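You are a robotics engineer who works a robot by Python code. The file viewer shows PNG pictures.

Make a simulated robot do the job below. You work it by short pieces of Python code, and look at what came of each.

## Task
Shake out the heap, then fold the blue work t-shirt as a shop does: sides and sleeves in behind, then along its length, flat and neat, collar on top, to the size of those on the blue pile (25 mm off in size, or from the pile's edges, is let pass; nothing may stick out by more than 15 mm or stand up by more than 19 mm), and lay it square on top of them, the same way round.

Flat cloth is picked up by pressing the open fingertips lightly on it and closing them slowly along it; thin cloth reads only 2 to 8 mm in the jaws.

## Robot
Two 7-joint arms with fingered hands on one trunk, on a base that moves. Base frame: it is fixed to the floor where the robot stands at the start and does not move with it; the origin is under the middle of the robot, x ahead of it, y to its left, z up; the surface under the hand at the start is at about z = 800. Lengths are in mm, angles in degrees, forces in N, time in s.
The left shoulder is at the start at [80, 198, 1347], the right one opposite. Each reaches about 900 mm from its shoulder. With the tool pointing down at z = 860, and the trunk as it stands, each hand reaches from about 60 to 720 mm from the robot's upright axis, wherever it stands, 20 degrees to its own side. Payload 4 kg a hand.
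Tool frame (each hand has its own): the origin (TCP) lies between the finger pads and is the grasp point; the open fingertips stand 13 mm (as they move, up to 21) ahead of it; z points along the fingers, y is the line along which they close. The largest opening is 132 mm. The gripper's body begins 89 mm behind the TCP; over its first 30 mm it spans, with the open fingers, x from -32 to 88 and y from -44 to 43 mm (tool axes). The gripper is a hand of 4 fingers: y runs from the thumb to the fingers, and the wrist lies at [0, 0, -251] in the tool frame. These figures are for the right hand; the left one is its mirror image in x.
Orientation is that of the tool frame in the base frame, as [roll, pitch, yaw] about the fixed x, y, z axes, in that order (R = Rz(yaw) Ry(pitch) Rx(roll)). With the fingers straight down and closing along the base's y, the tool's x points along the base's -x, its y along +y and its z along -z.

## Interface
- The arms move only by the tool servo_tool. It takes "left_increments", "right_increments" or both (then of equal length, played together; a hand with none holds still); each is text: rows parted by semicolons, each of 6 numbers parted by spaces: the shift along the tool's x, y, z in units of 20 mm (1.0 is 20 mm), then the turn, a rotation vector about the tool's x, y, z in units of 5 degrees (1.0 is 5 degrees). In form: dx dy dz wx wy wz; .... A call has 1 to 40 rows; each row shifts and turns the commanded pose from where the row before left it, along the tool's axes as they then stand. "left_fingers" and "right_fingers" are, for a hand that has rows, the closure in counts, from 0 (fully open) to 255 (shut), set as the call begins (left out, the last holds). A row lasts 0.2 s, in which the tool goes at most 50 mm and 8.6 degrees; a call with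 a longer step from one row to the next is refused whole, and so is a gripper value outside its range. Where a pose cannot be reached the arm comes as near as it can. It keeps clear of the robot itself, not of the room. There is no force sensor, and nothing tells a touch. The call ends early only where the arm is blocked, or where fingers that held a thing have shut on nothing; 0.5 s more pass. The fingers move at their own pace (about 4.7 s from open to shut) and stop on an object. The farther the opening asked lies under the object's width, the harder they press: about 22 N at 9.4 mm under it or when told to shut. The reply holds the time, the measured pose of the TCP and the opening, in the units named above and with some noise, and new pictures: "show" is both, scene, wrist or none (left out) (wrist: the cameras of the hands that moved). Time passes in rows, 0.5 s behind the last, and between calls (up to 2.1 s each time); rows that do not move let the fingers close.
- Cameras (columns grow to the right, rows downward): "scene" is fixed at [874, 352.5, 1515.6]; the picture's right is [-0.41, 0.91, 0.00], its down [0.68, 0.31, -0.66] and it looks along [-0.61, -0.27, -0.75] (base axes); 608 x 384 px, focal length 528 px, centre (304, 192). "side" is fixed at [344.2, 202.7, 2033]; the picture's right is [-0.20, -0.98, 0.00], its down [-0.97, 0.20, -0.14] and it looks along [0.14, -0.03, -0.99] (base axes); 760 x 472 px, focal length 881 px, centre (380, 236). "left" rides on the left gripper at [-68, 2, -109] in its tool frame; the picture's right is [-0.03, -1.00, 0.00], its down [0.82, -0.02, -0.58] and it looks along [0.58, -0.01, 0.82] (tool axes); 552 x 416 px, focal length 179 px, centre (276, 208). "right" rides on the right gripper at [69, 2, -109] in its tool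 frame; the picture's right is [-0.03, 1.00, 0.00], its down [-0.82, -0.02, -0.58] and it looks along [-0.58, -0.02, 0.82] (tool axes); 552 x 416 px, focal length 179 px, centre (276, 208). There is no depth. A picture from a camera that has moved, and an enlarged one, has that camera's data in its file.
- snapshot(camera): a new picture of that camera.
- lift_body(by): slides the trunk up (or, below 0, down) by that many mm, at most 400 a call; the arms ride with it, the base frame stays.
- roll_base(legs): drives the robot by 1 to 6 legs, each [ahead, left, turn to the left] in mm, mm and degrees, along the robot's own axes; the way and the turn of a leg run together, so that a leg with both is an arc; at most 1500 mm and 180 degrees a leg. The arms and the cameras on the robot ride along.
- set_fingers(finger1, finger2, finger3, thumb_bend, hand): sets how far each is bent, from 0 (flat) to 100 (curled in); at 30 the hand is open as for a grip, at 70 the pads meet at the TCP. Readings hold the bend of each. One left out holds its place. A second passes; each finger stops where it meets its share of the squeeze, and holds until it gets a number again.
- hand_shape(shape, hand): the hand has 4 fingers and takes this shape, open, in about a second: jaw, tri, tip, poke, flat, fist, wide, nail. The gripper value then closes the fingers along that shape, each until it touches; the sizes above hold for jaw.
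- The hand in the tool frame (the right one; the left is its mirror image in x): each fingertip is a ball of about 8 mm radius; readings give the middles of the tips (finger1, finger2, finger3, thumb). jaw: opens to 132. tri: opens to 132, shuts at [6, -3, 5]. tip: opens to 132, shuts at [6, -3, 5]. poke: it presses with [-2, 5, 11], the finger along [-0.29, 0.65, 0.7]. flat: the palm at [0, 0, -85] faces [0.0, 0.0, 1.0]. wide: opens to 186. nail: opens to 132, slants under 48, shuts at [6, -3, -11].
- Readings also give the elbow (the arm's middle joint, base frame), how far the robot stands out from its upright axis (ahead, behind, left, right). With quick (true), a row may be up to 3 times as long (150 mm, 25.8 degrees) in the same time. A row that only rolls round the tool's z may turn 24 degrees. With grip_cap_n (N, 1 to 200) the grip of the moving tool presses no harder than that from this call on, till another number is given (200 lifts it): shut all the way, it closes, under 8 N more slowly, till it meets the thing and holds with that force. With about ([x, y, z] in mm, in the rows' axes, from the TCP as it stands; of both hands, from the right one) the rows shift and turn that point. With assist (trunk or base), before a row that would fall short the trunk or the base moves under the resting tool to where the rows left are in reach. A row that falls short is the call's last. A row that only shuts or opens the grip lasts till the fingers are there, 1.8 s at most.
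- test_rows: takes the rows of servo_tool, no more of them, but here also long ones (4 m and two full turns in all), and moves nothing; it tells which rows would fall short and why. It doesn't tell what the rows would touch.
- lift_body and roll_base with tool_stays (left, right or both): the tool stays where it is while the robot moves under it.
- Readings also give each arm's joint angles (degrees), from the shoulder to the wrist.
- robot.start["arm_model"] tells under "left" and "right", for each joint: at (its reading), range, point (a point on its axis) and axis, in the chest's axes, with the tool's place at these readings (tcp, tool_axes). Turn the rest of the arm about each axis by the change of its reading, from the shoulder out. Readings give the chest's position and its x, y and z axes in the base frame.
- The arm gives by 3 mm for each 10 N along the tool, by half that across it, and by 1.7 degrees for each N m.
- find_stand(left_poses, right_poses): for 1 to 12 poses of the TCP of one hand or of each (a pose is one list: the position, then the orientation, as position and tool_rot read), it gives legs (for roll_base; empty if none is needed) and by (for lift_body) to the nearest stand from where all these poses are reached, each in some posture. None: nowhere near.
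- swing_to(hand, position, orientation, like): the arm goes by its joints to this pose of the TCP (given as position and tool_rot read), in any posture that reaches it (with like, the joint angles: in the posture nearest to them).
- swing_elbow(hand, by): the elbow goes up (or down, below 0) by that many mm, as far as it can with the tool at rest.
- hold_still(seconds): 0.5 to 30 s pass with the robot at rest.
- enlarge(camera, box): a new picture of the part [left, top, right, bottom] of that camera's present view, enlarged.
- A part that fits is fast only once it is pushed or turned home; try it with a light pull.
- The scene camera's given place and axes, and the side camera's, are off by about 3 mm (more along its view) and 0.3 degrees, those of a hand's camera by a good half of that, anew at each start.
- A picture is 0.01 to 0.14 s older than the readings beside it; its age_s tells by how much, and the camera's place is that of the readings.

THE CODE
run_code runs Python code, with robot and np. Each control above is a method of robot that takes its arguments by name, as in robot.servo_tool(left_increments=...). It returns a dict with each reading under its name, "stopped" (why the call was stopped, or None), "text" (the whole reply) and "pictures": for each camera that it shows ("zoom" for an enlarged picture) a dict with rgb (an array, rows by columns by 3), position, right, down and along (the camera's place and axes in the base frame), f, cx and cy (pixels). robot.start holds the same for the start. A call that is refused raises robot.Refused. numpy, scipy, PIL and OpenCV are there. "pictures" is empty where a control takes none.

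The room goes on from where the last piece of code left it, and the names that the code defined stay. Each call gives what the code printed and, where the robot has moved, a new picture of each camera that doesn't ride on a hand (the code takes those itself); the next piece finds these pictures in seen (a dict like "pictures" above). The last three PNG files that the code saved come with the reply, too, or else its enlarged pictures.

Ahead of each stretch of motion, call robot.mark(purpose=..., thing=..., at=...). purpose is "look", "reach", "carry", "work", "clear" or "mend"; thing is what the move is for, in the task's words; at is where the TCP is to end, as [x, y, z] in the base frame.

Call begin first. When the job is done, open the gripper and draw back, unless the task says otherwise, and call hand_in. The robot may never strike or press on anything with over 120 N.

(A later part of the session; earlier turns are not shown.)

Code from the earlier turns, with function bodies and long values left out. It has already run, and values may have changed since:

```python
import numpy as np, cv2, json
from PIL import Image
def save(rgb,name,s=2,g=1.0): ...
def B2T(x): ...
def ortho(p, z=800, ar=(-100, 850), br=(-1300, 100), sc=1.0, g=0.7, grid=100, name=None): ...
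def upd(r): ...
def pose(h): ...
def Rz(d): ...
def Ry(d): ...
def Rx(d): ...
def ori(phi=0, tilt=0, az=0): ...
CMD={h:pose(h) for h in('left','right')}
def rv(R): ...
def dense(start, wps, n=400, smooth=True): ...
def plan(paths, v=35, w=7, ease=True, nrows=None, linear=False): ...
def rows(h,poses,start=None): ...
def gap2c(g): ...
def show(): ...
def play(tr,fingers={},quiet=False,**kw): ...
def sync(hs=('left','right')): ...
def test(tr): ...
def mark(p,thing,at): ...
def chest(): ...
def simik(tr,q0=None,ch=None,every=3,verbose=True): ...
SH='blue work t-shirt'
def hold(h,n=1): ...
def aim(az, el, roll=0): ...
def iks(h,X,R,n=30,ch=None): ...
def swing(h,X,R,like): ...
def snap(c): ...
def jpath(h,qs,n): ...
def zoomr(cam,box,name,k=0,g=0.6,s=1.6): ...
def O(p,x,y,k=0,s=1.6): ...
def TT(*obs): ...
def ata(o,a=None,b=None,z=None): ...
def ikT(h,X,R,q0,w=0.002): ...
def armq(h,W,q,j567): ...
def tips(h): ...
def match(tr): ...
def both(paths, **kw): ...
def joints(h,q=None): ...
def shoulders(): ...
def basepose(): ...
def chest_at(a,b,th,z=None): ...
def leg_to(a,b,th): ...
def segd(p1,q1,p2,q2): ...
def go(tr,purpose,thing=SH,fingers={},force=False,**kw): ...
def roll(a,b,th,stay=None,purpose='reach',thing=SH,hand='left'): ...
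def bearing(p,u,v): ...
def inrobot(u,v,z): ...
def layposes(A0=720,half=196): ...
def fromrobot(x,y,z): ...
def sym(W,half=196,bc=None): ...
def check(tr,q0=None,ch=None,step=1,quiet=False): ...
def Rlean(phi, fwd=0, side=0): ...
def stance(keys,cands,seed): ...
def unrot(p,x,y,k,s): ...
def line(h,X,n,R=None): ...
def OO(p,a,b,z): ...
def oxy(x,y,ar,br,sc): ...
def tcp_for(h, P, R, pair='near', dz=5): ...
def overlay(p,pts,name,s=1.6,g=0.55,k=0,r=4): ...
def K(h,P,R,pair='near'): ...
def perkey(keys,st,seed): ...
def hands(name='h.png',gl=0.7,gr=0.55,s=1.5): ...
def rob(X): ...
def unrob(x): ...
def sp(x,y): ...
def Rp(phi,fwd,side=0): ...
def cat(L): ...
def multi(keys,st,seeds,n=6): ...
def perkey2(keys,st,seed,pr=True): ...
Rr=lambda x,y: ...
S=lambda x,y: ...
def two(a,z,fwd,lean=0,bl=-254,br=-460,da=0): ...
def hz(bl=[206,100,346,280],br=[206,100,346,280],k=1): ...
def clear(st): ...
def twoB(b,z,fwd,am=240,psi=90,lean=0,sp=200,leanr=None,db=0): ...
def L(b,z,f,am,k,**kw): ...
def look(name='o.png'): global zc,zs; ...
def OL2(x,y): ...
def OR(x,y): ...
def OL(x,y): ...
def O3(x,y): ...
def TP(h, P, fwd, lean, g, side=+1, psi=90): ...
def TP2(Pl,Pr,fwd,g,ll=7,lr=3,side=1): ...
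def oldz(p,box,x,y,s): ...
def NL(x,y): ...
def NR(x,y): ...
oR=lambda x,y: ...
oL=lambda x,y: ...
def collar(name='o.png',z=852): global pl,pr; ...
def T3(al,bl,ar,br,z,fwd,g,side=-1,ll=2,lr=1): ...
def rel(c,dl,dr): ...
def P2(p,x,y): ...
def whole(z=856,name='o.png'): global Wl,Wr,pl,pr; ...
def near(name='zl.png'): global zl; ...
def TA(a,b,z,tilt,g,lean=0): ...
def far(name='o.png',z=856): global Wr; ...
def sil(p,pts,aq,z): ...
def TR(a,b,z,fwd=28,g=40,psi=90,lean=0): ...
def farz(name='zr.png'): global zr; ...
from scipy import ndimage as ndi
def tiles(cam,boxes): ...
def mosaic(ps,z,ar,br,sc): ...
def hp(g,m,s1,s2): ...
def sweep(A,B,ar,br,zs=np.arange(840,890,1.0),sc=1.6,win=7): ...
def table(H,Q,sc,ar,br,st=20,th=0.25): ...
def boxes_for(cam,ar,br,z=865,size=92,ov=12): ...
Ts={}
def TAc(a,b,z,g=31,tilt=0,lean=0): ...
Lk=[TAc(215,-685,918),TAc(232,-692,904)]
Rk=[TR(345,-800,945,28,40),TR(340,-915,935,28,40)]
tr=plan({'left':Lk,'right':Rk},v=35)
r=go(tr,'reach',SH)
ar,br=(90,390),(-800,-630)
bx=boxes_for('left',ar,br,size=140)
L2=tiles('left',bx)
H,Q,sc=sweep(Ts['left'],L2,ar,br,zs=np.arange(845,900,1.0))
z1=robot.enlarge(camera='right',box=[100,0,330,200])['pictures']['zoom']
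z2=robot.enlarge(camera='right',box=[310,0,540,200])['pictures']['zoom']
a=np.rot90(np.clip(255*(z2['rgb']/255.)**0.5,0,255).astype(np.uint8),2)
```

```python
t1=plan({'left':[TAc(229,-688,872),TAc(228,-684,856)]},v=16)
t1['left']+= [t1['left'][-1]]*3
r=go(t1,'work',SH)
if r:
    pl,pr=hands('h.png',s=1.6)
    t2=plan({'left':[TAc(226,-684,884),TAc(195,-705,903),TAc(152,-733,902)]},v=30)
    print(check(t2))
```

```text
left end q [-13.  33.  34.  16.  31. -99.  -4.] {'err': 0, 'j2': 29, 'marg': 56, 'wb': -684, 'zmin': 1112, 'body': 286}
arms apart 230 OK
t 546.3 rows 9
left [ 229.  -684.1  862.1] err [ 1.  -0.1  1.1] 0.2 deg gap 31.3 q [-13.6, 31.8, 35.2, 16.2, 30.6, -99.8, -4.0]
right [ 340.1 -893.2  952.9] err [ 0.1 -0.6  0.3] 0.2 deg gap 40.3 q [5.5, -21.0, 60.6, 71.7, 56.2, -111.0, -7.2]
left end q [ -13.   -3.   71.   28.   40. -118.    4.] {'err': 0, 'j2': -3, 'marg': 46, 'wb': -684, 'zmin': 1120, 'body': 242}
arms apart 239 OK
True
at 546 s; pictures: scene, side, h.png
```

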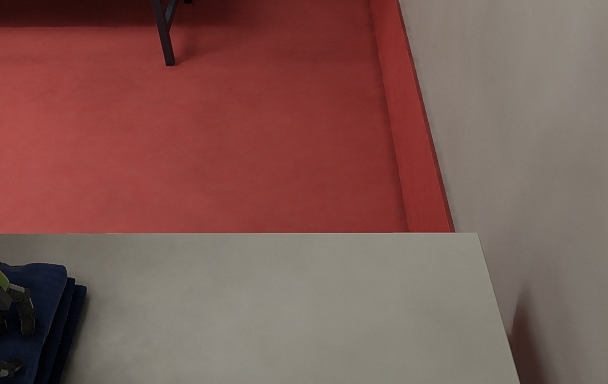

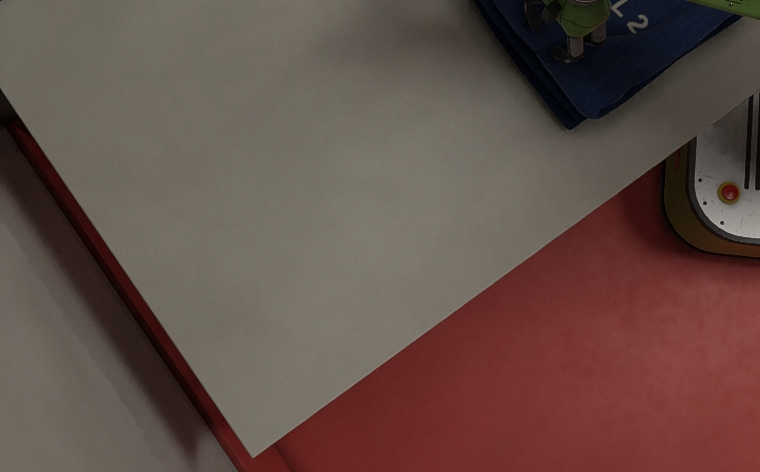

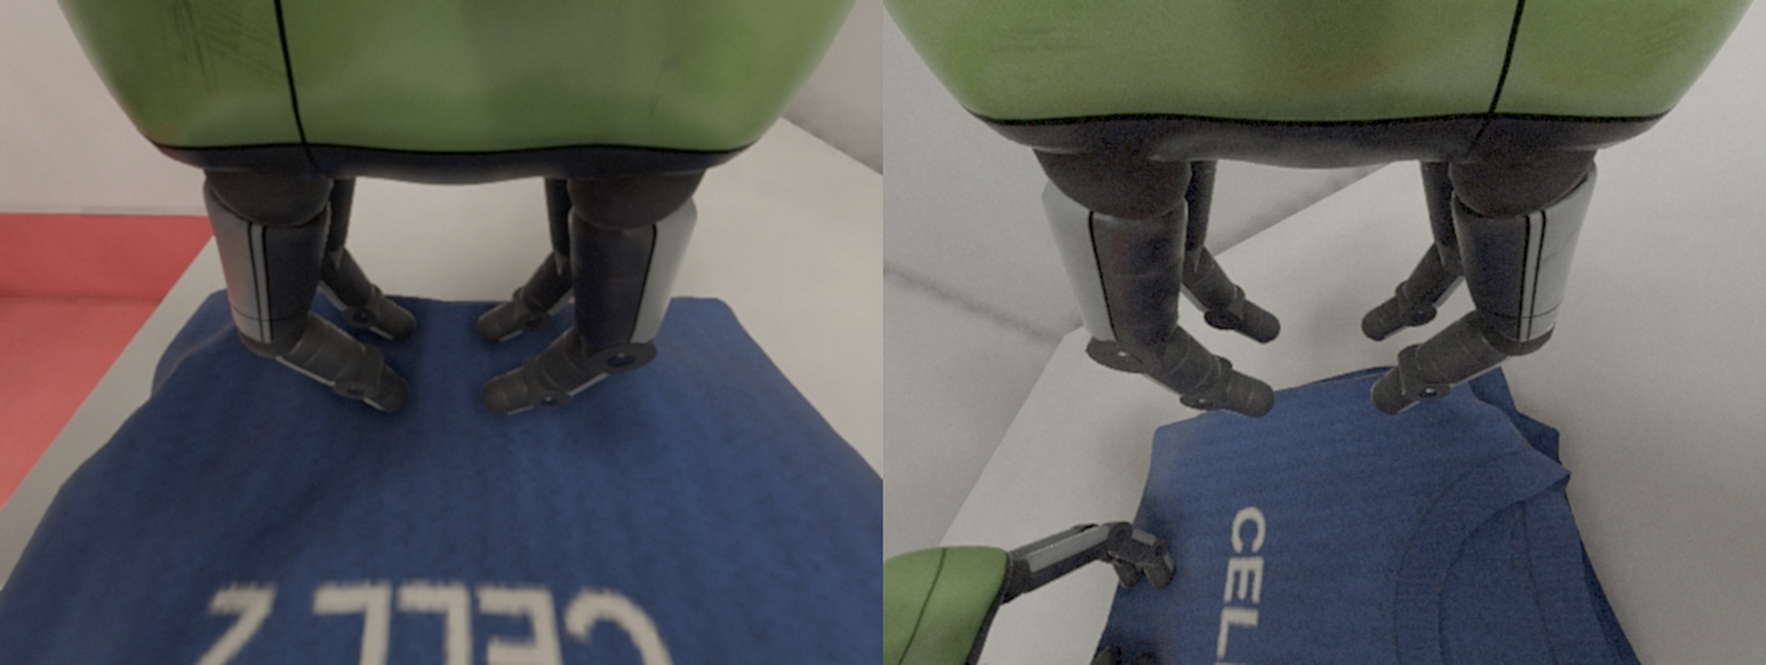

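```python
ar,br=(80,390),(-860,-630)
L3=tiles('left',boxes_for('left',ar,br,size=140))
t2=plan({'left':[TAc(226,-684,884),TAc(195,-705,904),TAc(150,-733,904)]},v=30)
r=go(t2,'reach',SH)
if r:
    L4=tiles('left',boxes_for('left',ar,br,size=140))
    H,Q,sc=sweep(L2,L4,(84,300),br,zs=np.arange(845,900,1.0),win=6);table(H,Q,sc,(84,300),br,12,0.3)
    pl,pr=hands('h.png',s=1.6);look('l.png')
```

```text
left end q [ -13.   -4.   72.   28.   40. -118.    4.] {'err': 0, 'j2': -4, 'marg': 46, 'wb': -684, 'zmin': 1120, 'body': 241}
arms apart 239 OK
t 548.2 rows 7
left [ 150.5 -733.   908.8] err [ 0.5 -0.  -0.2] 0.2 deg gap 31.7 q [-13.1, -4.6, 73.4, 26.7, 39.1, -117.2, 4.2]
right [ 339.9 -892.9  952.9] err [-0.1 -0.3  0.3] 0.2 deg gap 40.3 q [5.5, -20.9, 60.5, 71.6, 56.2, -111.0, -7.2]
     -640 -652 -664 -676 -688 -700 -712 -724 -736 -748 -760 -772 -784 -796 -808 -820 -832 -844 -856
 290    .    .    .    .    .    .  858  891  891  857  855  879  845    .    .    .    .    .    .
 278    .    .    .    .    .    .  857  857  855  855  853  853  852    .    .    .    .    .    .
 266    .  849  855    .    .    .  855  855  855  853  853    .    .    .    .    .    .    .    .
 254    .  851    .    .    .    .    .  855  854  853  853    .    .    .    .    .    .    .    .
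 242    .    .    .    .    .    .    .    .  878  854  854    .    .    .    .    .    .    .    .
 230    .    .    .    .  856    .    .    .    .  856  854    .  854  854    .    .    .    .    .
 218    .    .    .    .  856  873    .    .    .    .  856  855  854  855    .    .    .    .    .
 206    .    .    .    .    .    .    .    .    .    .    .    .  856  856    .    .    .    .    .
 194    .    .    .    .    .    .    .    .    .    .  862  861  857  857    .    .    .    .    .
 182    .  862    .    .    .    .  874  873  891    .  860  861  859  857    .    .    .    .    .
 170    .    .    .    .    .  871  872  873  871    .  861  859    .    .    .    .    .    .    .
 158    .    .    .    .    .  871  871  872    .    .  867  861  859  858    .    .    .    .    .
 146    .    .    .    .    .    .    .    .    .    .  868  867  866  866    .    .    .    .    .
 134    .    .    .    .  875    .    .  857    .    .  869  868  866  866    .    .    .    .    .
 122    .    .    .    .    .    .    .    .    .    .  870  868  867  866    .    .    .    .    .
 110    .    .    .    .    .    .    .    .    .  868  870  845  866    .    .    .    .    .    .
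  98    .    .    .    .    .    .    .    .    .    .    .    .    .    .    .    .    .    .    .
  86    .    .    .    .    .    .    .    .    .    .    .    .    .    .    .    .    .    .    .
at 548 s; pictures: scene, side, h.png, l.png
```

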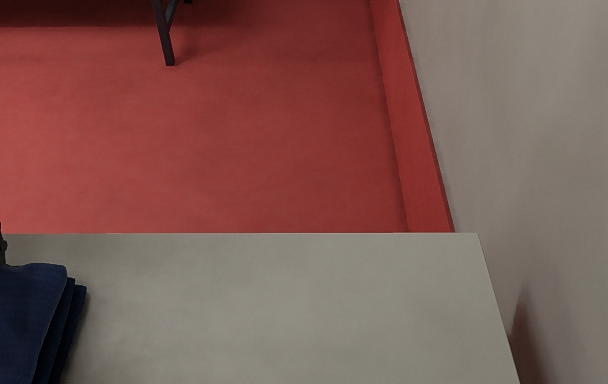

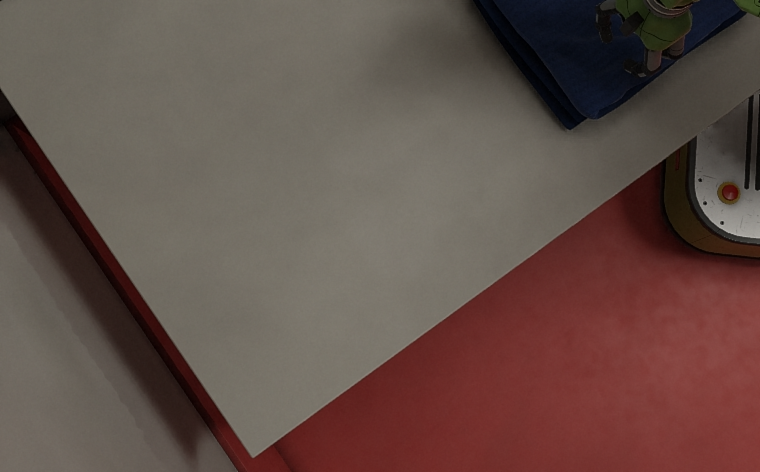

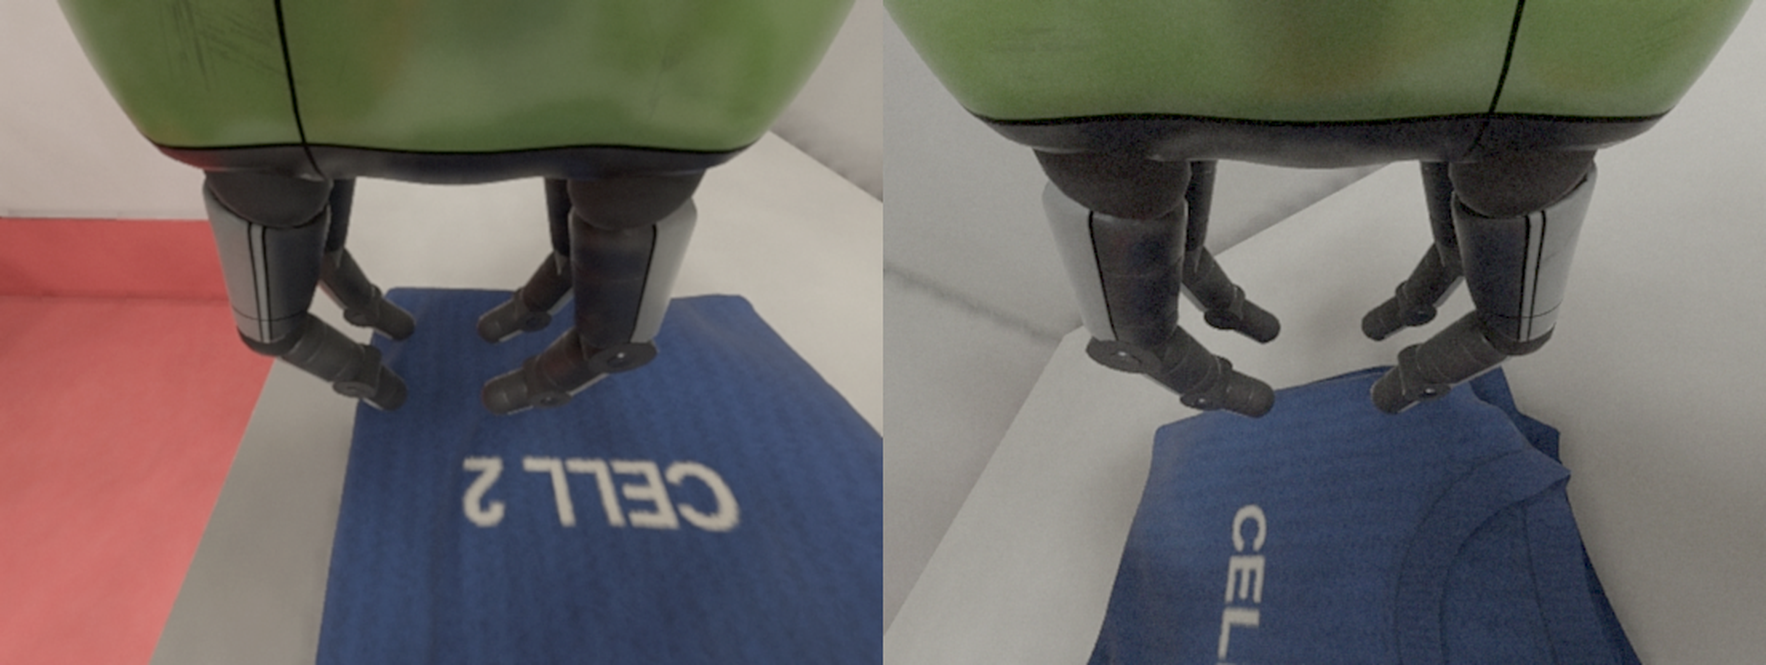

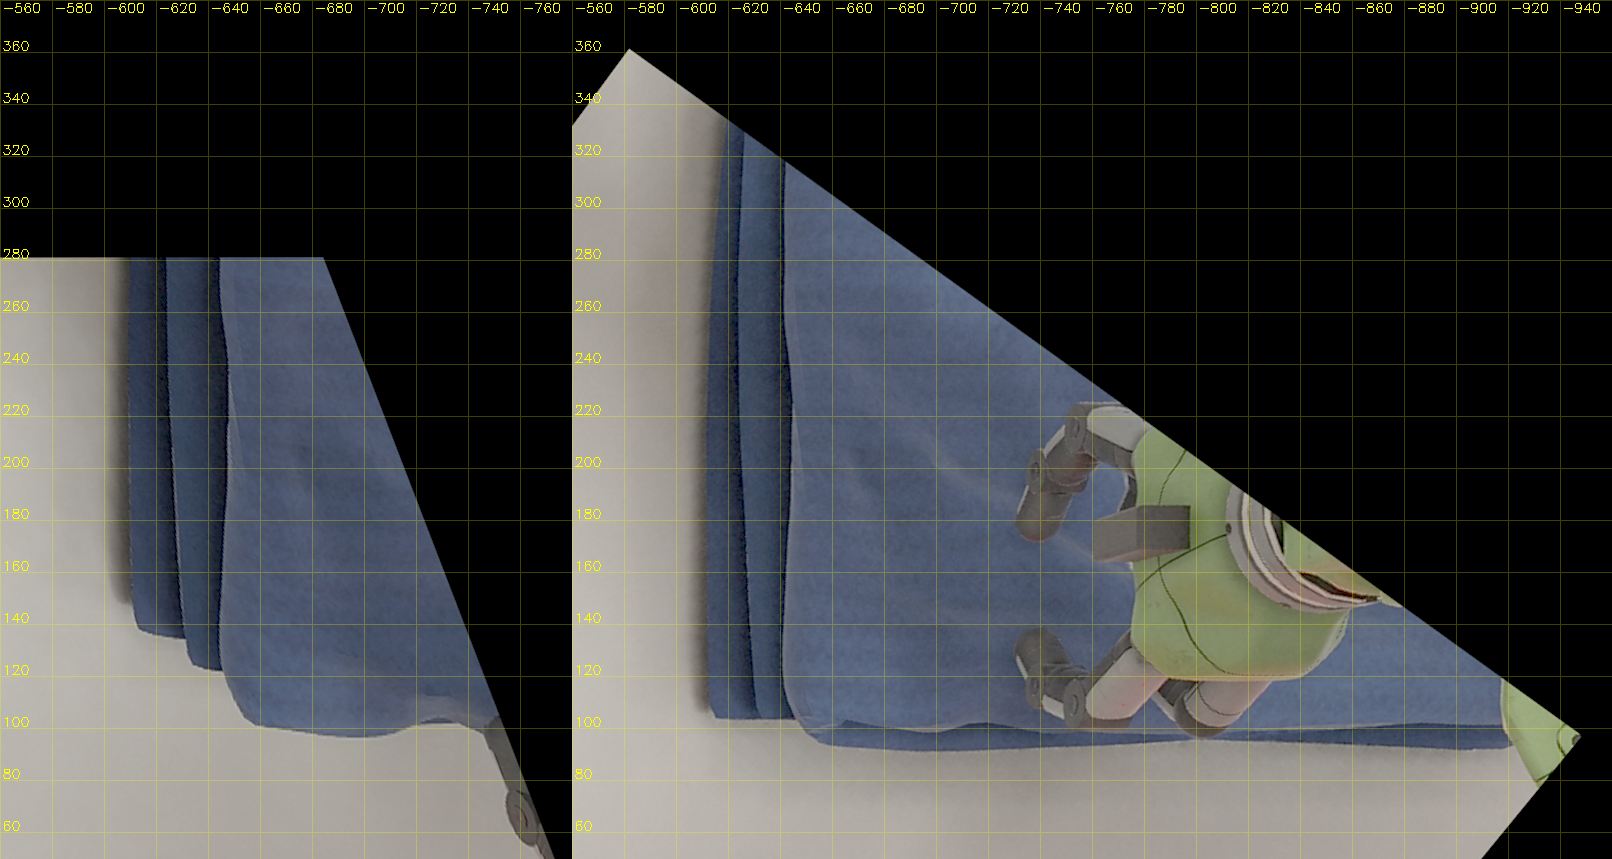

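```python
t1=plan({'left':[TAc(147,-725,876),TAc(146,-723,856)]},v=16)
t1['left']+= [t1['left'][-1]]*3
r=go(t1,'work',SH)
if r:
    pl,pr=hands('h.png',s=1.6)
    L5=tiles('left',boxes_for('left',ar,br,size=140))
    t2=plan({'left':[TAc(146,-724,884),TAc(146,-755,902),TAc(146,-795,902)]},v=30)
    print(check(t2))
```

```text
left end q [ -12.   -1.   64.   26.   35. -109.   -2.] {'err': 0, 'j2': -3, 'marg': 47, 'wb': -723, 'zmin': 1112, 'body': 241}
arms apart 250 OK
t 550.4 rows 9
left [ 147.1 -722.7  863.4] err [1.1 0.3 2.4] 0.3 deg gap 29.9 q [-11.8, -1.4, 64.9, 26.6, 34.9, -109.1, -1.3]
right [ 339.8 -893.3  953.1] err [-0.2 -0.7  0.5] 0.2 deg gap 40.3 q [5.5, -20.9, 60.5, 71.6, 56.2, -111.0, -7.2]
left end q [ -19.  -15.   81.   30.   40. -118.   11.] {'err': 0, 'j2': -15, 'marg': 46, 'wb': -723, 'zmin': 1120, 'body': 236}
arms apart 218 OK
True
at 550 s; pictures: scene, side, h.png
```

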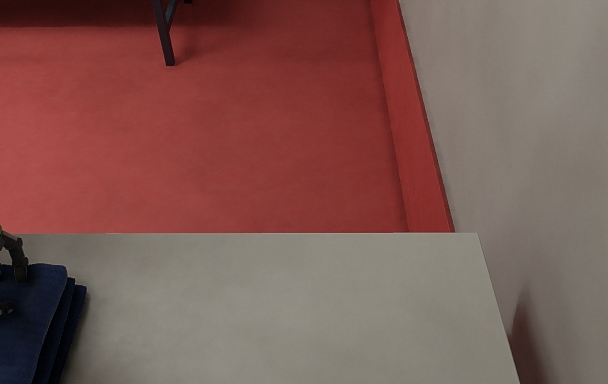

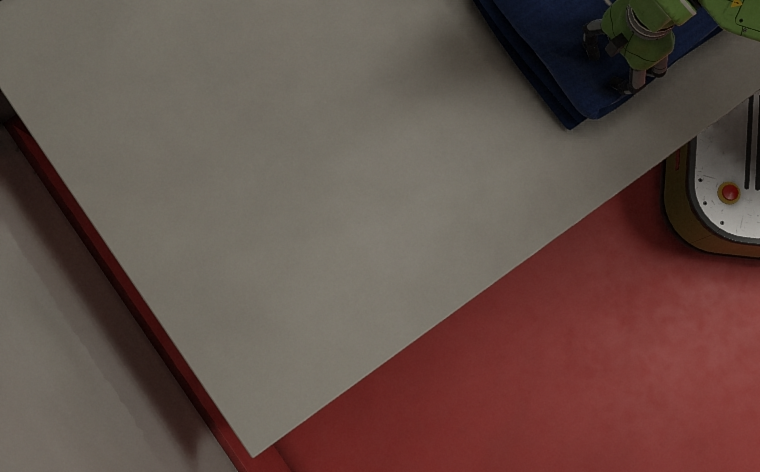

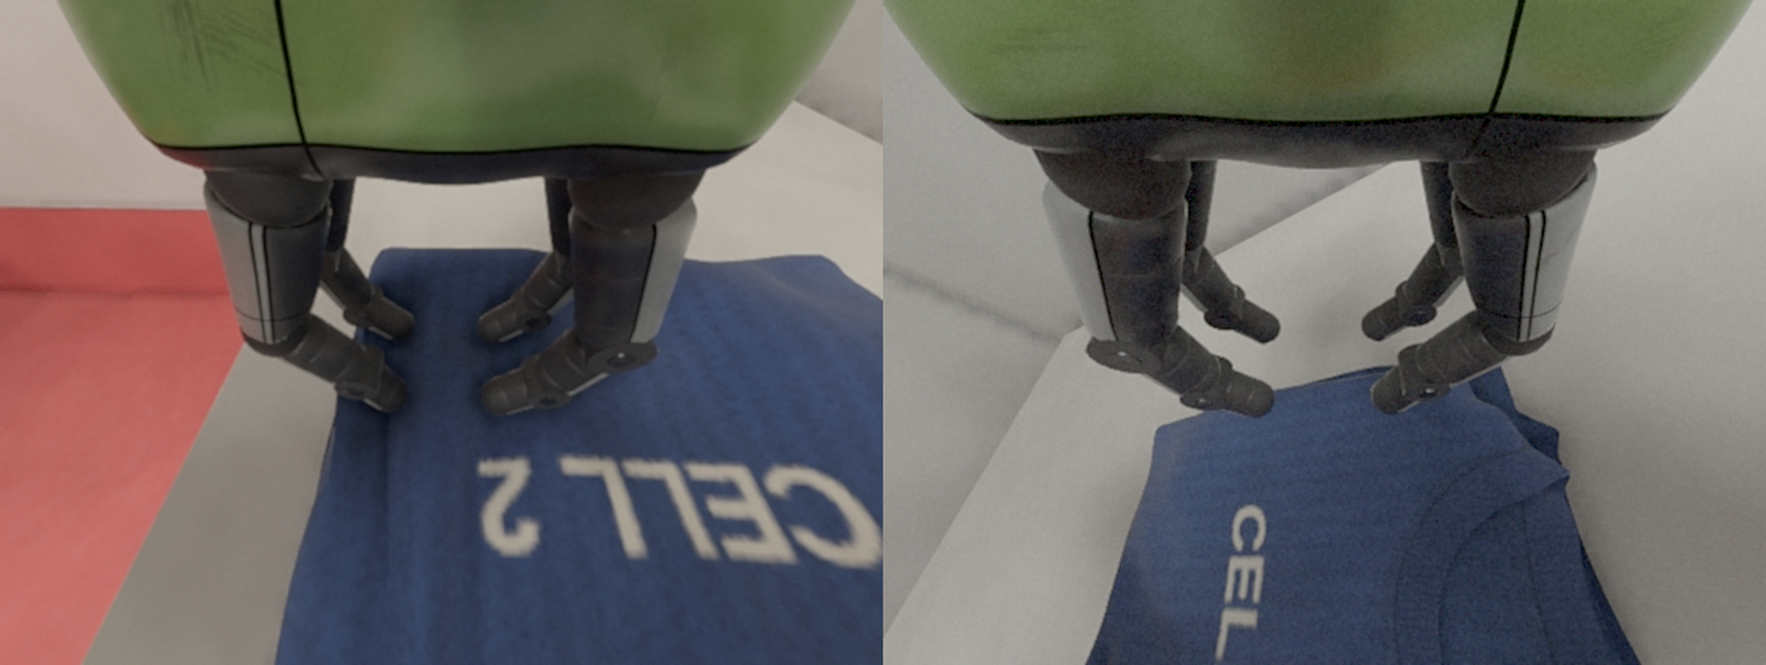

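```python
arS,brS=(230,410),(-1020,-800)
R1=tiles('right',boxes_for('right',arS,brS,z=858,size=110))
def mos(ps,z,ar,br,sc,g=0.5,grid=10):
    out=None
    for p in ps:
        im=ortho(p,z,ar,br,sc,g,grid=0)
        ok=ndi.binary_erosion(im.sum(-1)>0,iterations=3)
        if out is None: out=np.zeros_like(im);m=np.zeros(ok.shape,bool)
        w=ok&~m;out[w]=im[w];m|=w
    im=out;ov=im.copy()
    for aa in range(int(np.ceil(ar[0]/grid))*grid,ar[1]+1,grid):
        y=int(round((ar[1]-aa)*sc));cv2.line(ov,(0,y),(im.shape[1],y),(255,255,0),1)
    for bb in range(int(np.ceil(br[0]/grid))*grid,br[1]+1,grid):
        x=int(round((br[1]-bb)*sc));cv2.line(ov,(x,0),(x,im.shape[0]),(255,255,0),1)
    im=cv2.addWeighted(ov,0.2,im,0.8,0)
    for aa in range(int(np.ceil(ar[0]/20))*20,ar[1]+1,20): cv2.putText(im,str(aa),(2,int((ar[1]-aa)*sc)-2),0,0.45,(255,255,0),1)
    for bb in range(int(np.ceil(br[0]/20))*20,br[1]+1,20): cv2.putText(im,str(bb),(int((br[1]-bb)*sc)+2,12),0,0.45,(255,255,0),1)
    return im
Image.fromarray(np.hstack([mos(R1,845,arS,brS,4),mos(R1,866,arS,brS,4)])).save('o.png')
print(B2T(np.array(R1[0]['position'])))
```

```text
[ 271.5 -943.4 1050. ]
at 550 s; pictures: o.png
```

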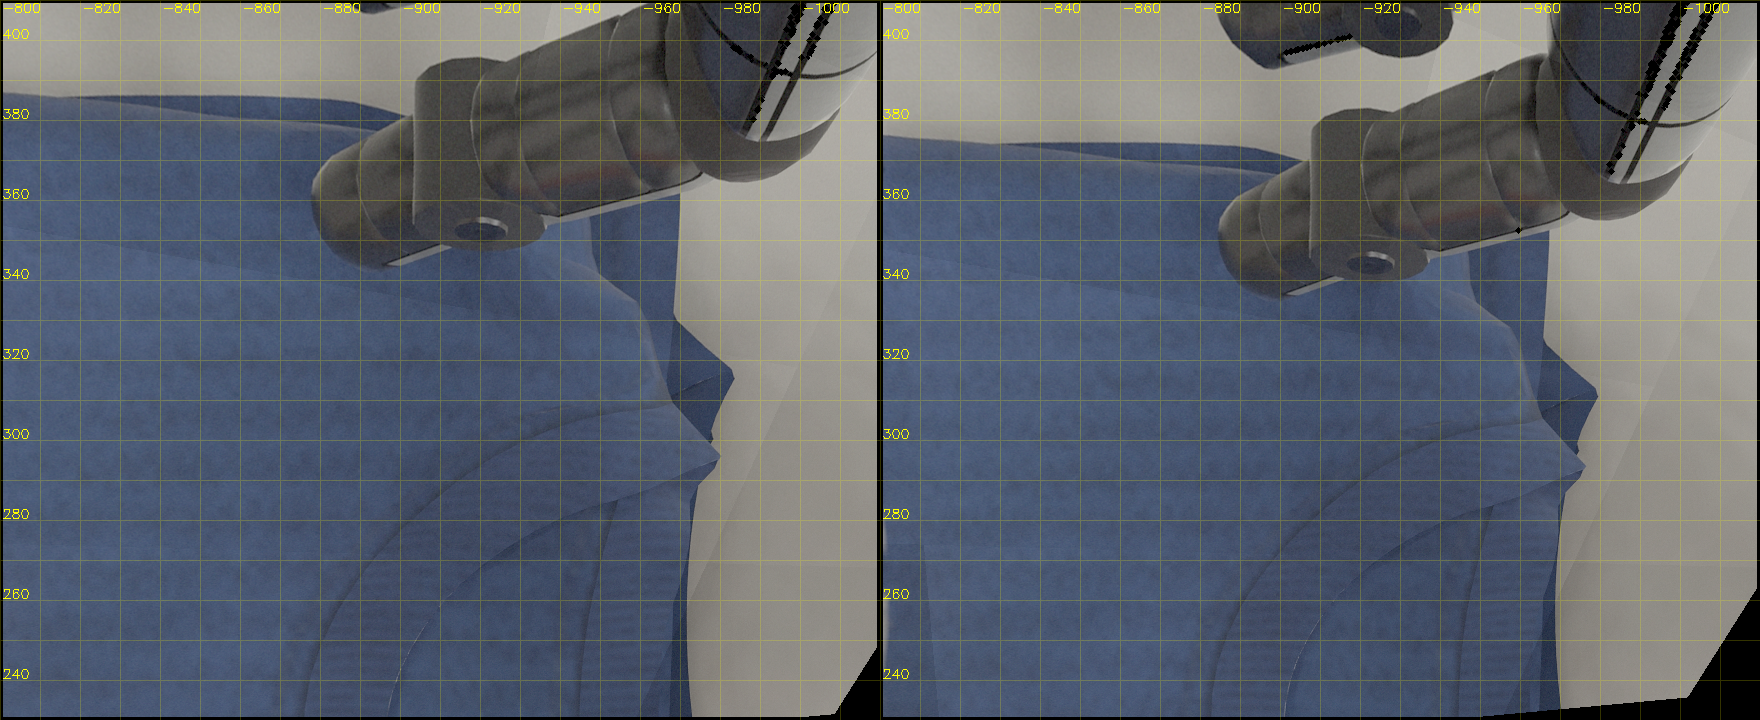

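```python
t1=plan({'right':[TR(331,-914,885,26,40),TR(329,-914,857,26,40)]},v=20)
t1['right']+=[t1['right'][-1]]
r=go(t1,'work',SH)
if r:
    print(tips('right').round(1))
    pl,pr=hands('h.png',s=1.6)
    R2=tiles('right',boxes_for('right',arS,brS,z=858,size=150))
    Image.fromarray(np.hstack([mos(R2,845,arS,brS,4),mos(R2,860,arS,brS,4)])).save('o.png')
```

```text
right end q [  3. -18.  50.  68.  48. -98. -14.] {'err': 0, 'j2': -20, 'marg': 54, 'wb': -891, 'zmin': 1080, 'body': 214}
arms apart 247 OK
t 552.9 rows 7
left [ 147.  -722.6  863.3] err [1.  0.4 2.3] 0.3 deg gap 33.1 q [-11.8, -1.4, 64.9, 26.5, 34.9, -109.1, -1.3]
right [ 329.3 -891.7  874.5] err [ 0.3 -0.7  0.7] 0.2 deg gap 38.2 q [3.4, -18.6, 51.1, 68.2, 48.5, -98.9, -14.4]
[[ 311.4 -864.4  881.6]
 [ 347.4 -864.5  881.6]
 [ 347.1 -915.6  857.8]
 [ 309.9 -914.6  856.1]]
at 553 s; pictures: scene, side, h.png, o.png
```

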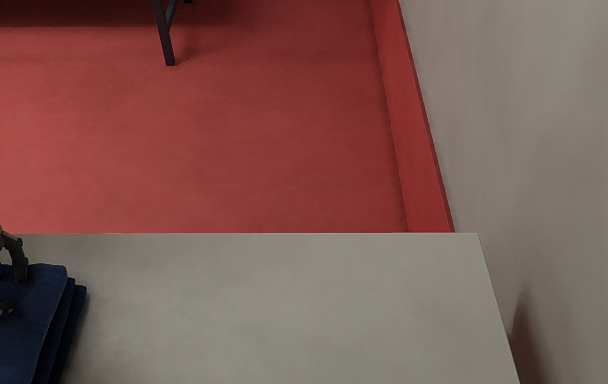

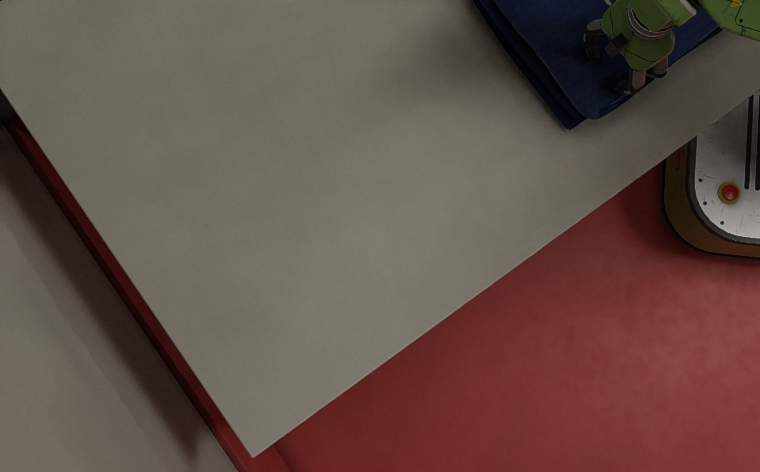

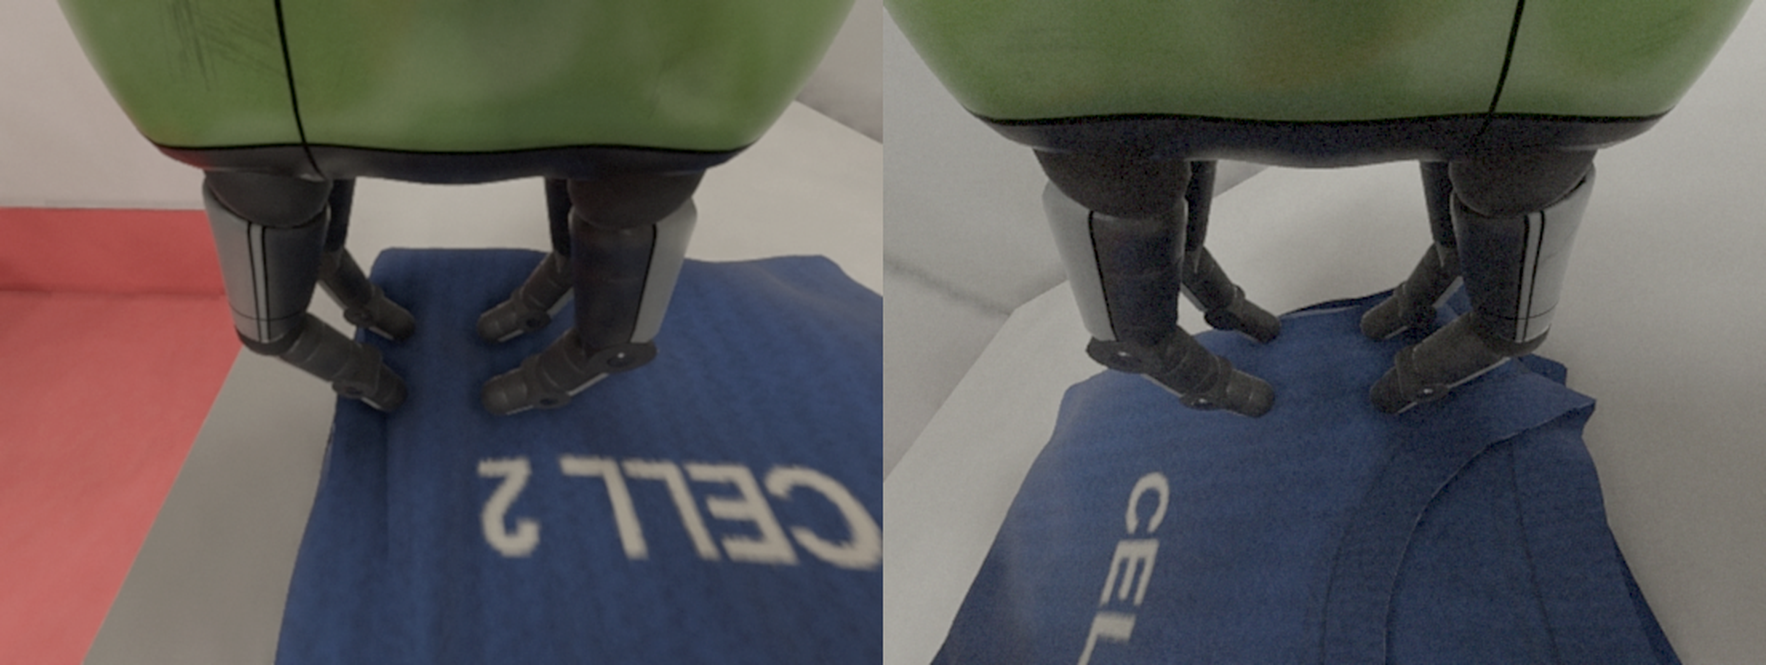

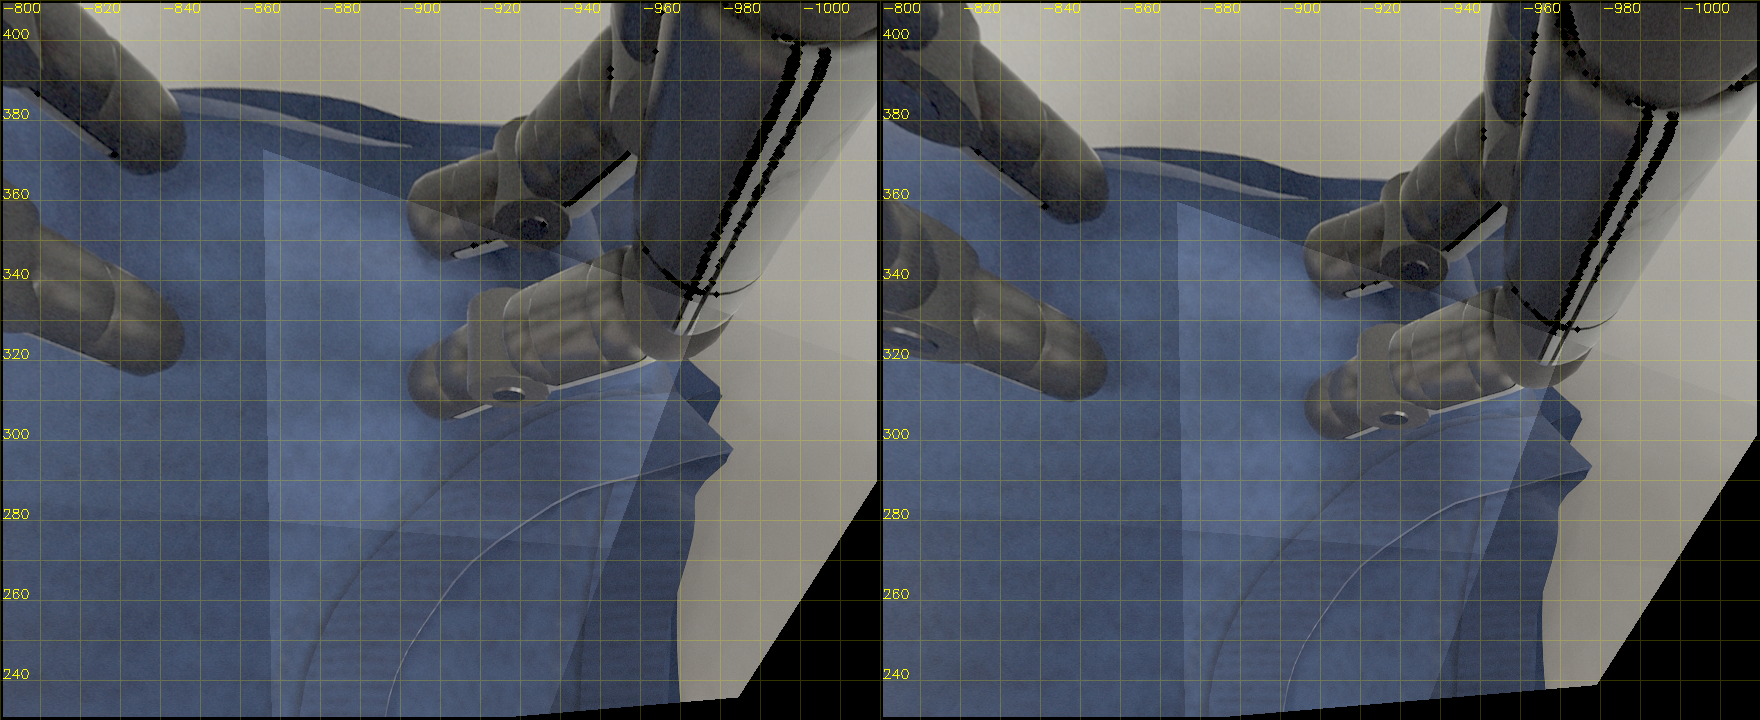

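```python
t1=plan({'right':[TR(329,-914,855.5,26,40),TR(334,-925,855.5,26,40)]},v=3.5,linear=True,ease=False)
r=go(t1,'work',SH)
if r:
    print(tips('right').round(1))
    pl,pr=hands('h.png',s=1.6)
    R3=tiles('right',boxes_for('right',arS,brS,z=858,size=150))
    Image.fromarray(np.hstack([mos(R2,852,arS,brS,4),mos(R3,852,arS,brS,4)])).save('o.png')
```

```text
right end q [  5. -19.  51.  68.  49. -99. -16.] {'err': 0, 'j2': -19, 'marg': 65, 'wb': -893, 'zmin': 1079, 'body': 215}
arms apart 249 OK
t 554.2 rows 4
left [ 147.  -722.6  863.3] err [1.  0.4 2.3] 0.3 deg gap 31.3 q [-11.8, -1.4, 64.9, 26.5, 34.9, -109.1, -1.3]
right [ 334.  -901.3  873. ] err [-0.   0.7  0.7] 0.3 deg gap 38.5 q [5.0, -19.4, 51.2, 68.7, 49.3, -99.3, -15.8]
[[ 316.1 -874.   880.2]
 [ 352.1 -874.1  880.1]
 [ 351.7 -925.3  856.3]
 [ 315.5 -923.   856.7]]
at 554 s; pictures: scene, side, h.png, o.png
```

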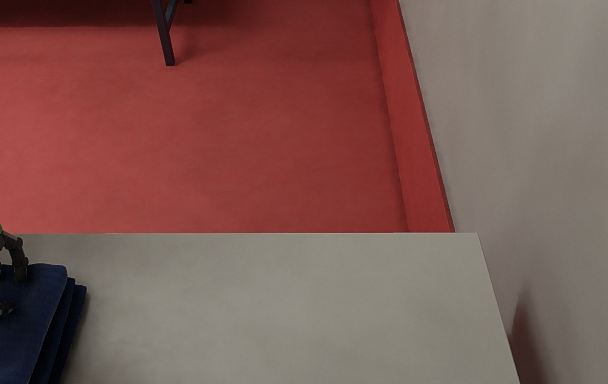

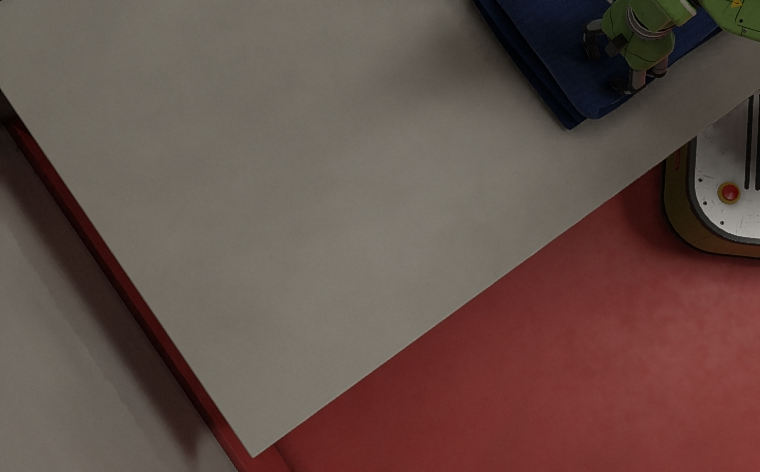

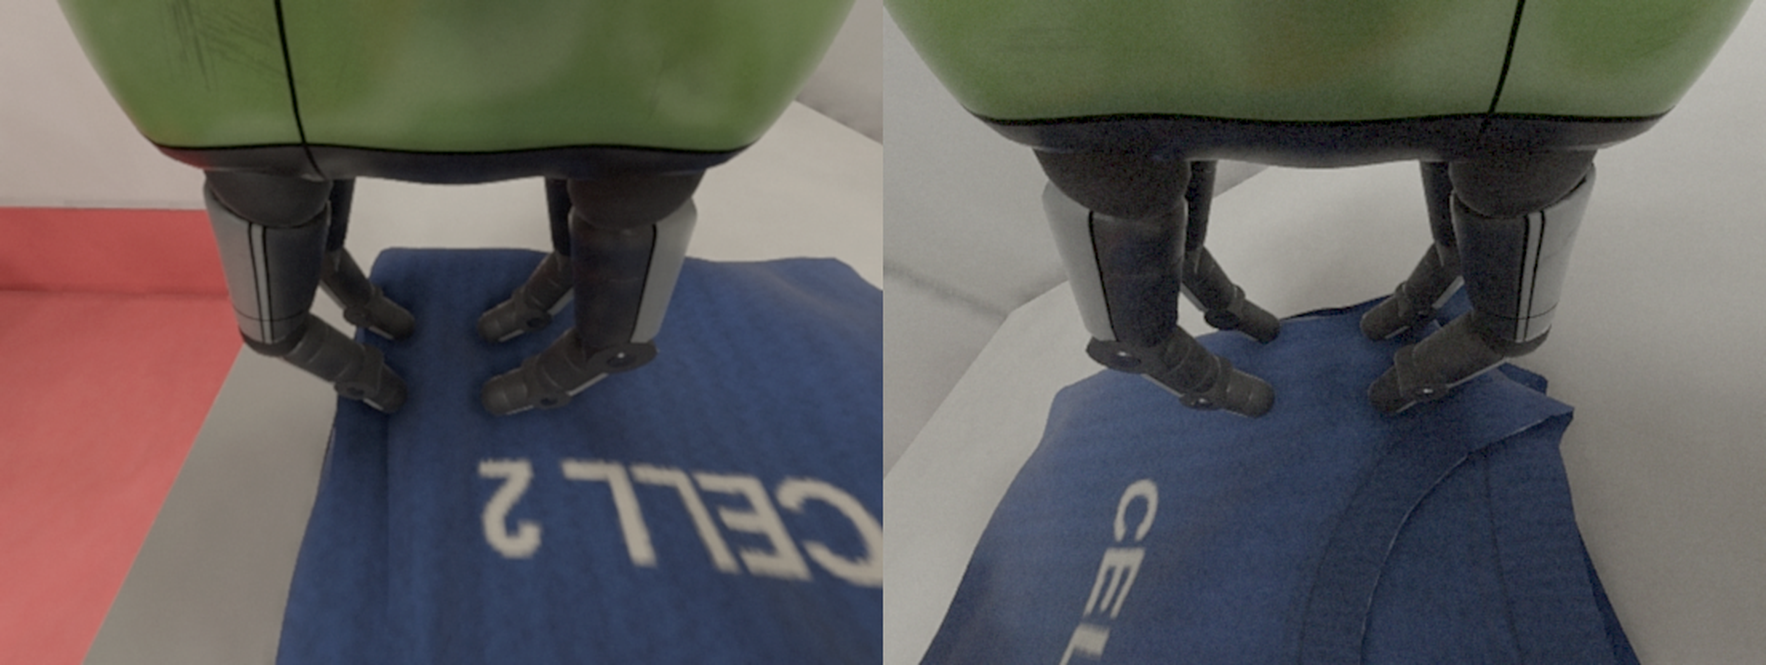

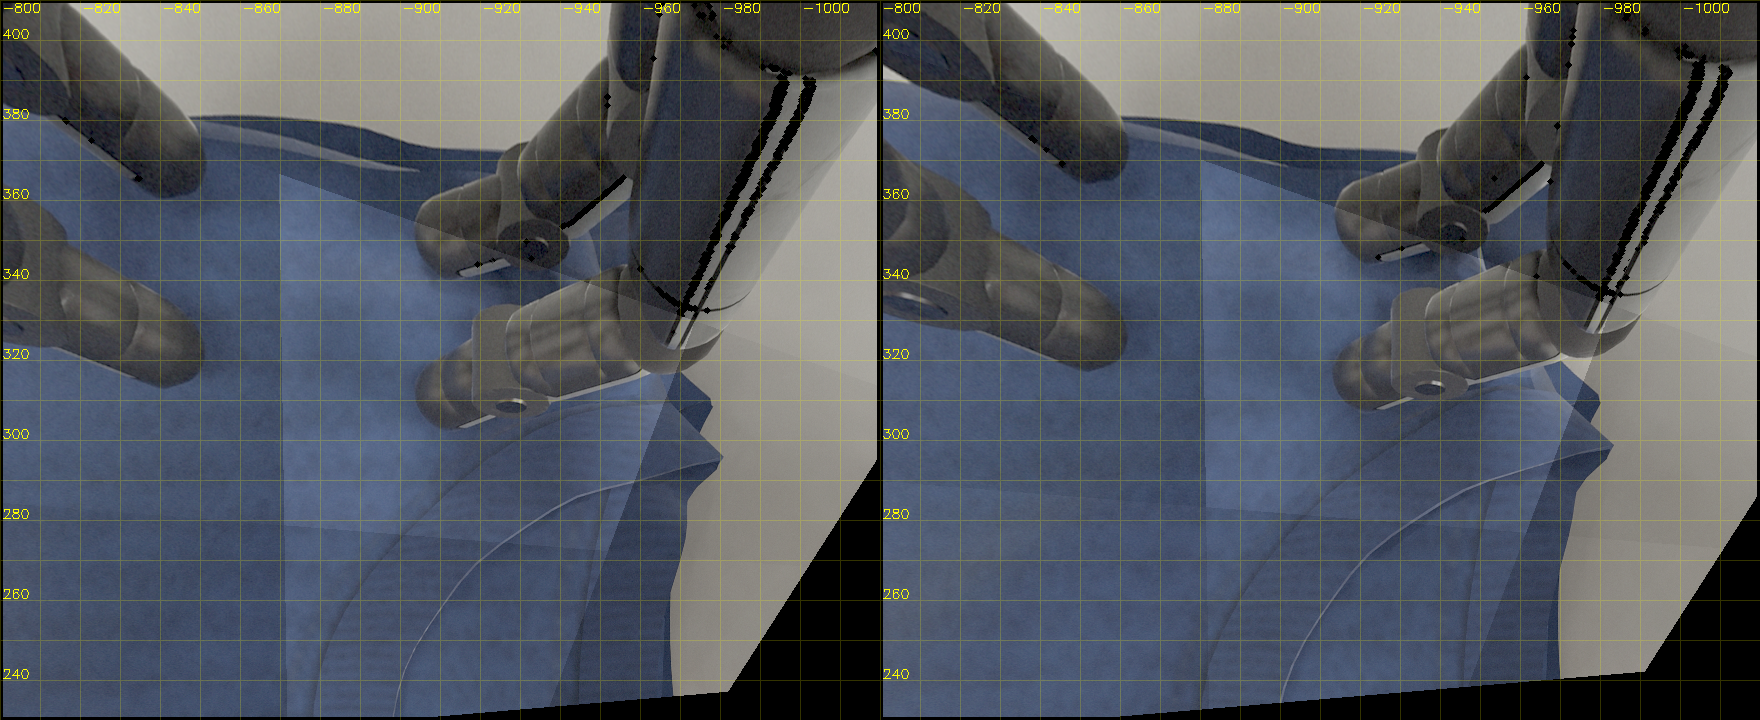

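```python
def shift(A,B,z,a,b,r=16,sc=3,s=14):
    ia,ma=mosaic(A,z,(a-r,a+r),(b-r,b+r),sc);ib,mb=mosaic(B,z,(a-r-s,a+r+s),(b-r-s,b+r+s),sc)
    if ma.mean()<0.5: return None
    ia=(hp(ia,ma,1.5,7)*ma).astype(np.float32);ib=(hp(ib,mb,1.5,7)*mb).astype(np.float32)
    c=cv2.matchTemplate(ib,ia,cv2.TM_CCOEFF_NORMED);y,x=np.unravel_index(c.argmax(),c.shape)
    return (round(float(s-y/sc),1),round(float(s-x/sc),1),round(float(c.max()),2))
for a,b in[(335,-885),(300,-885),(290,-930),(260,-890),(255,-950),(290,-830),(280,-780)]:
    print((a,b),shift(R2,R3,856,a,b))
L6=tiles('left',boxes_for('left',ar,br,size=140))
for a,b in[(340,-700),(320,-740),(290,-770),(250,-700),(230,-770),(170,-770)]:
    print((a,b),shift(L5,L6,860,a,b))
z1=robot.enlarge(camera='right',box=[90,130,330,310])['pictures']['zoom']
a=np.rot90(np.clip(255*(z1['rgb']/255.)**0.5,0,255).astype(np.uint8),2);save(a,'z.png',2)
```

```text
(335, -885) (2.3, -10.7, 0.44)
(300, -885) (2.7, -10.7, 0.45)
(290, -930) (2.0, -3.0, 0.46)
(260, -890) (2.3, -3.3, 0.64)
(255, -950) (-2.3, -7.0, 0.44)
(290, -830) (1.3, -5.3, 0.63)
(280, -780) None
(340, -700) (3.0, -5.3, 0.69)
(320, -740) (2.0, -5.0, 0.74)
(290, -770) (1.3, -4.3, 0.67)
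(250, -700) None
(230, -770) (13.7, -3.3, 0.3)
(170, -770) (0.0, -0.3, 0.52)
at 554 s; pictures: z.png
```

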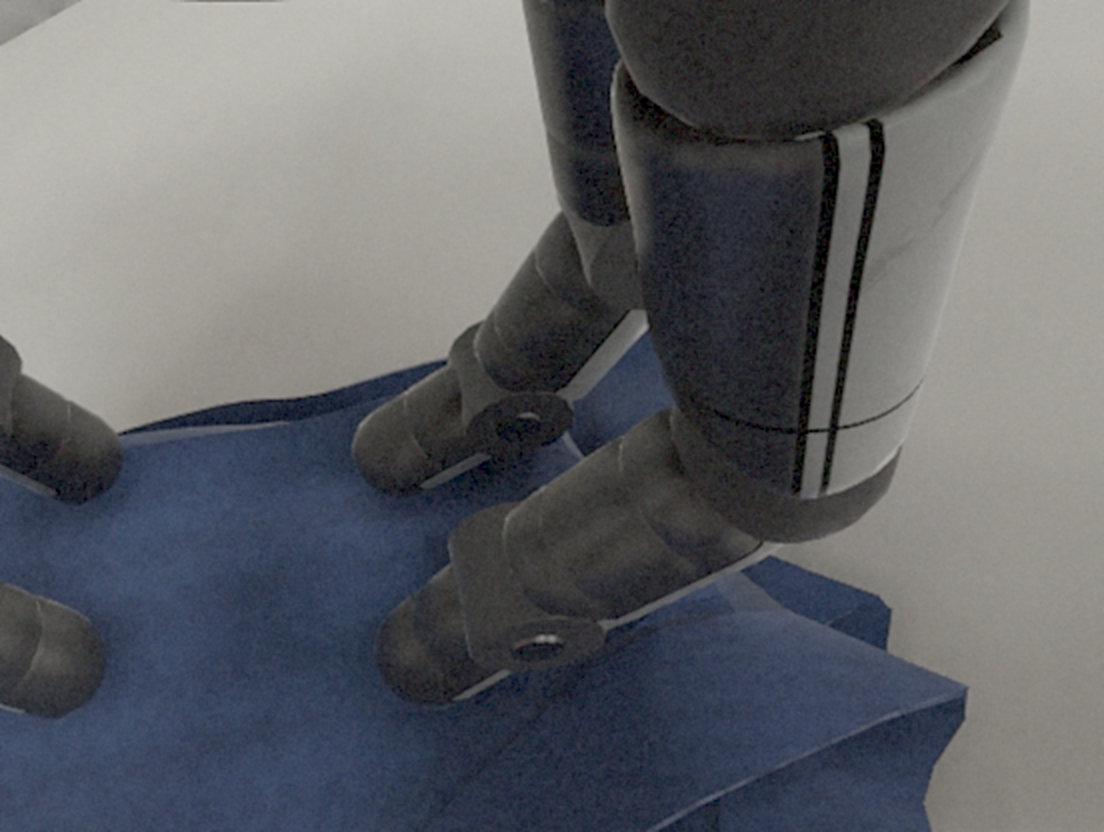

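```python
t1=plan({'right':[TR(338,-943,855.2,26,40)]},v=3.5,linear=True,ease=False)
r=go(t1,'work',SH)
if r:
    print(tips('right').round(1))
    pl,pr=hands('h.png',s=1.6)
    R4=[robot.enlarge(camera='right',box=[90,60,390,286])['pictures']['zoom']]
    Image.fromarray(np.hstack([mos(R3,852,arS,brS,4),mos(R4,852,arS,brS,4)])).save('o.png')
    L7=tiles('left',boxes_for('left',ar,br,size=140))
    for a,b in[(340,-700),(320,-740),(290,-770),(170,-770)]: print((a,b),shift(L5,L7,860,a,b,s=20))
```

```text
right end q [   7.  -21.   51.   70.   50. -100.  -18.] {'err': 0, 'j2': -21, 'marg': 64, 'wb': -905, 'zmin': 1079, 'body': 210}
arms apart 261 OK
t 555.9 rows 6
left [ 147.1 -722.5  863.2] err [1.1 0.5 2.2] 0.3 deg gap 32.8 q [-11.8, -1.4, 64.9, 26.5, 34.9, -109.1, -1.3]
right [ 338.5 -919.7  873.4] err [0.5 0.4 1.4] 0.3 deg gap 40.3 q [7.6, -21.5, 51.9, 70.3, 50.6, -100.6, -17.5]
[[ 320.6 -892.3  880.6]
 [ 356.6 -892.5  880.5]
 [ 356.1 -942.7  855.1]
 [ 318.8 -942.1  857.2]]
(340, -700) (3.7, -10.0, 0.42)
(320, -740) (2.0, -9.7, 0.61)
(290, -770) (1.0, -8.7, 0.55)
(170, -770) (0.7, -0.3, 0.38)
at 556 s; pictures: scene, side, h.png, o.png
```

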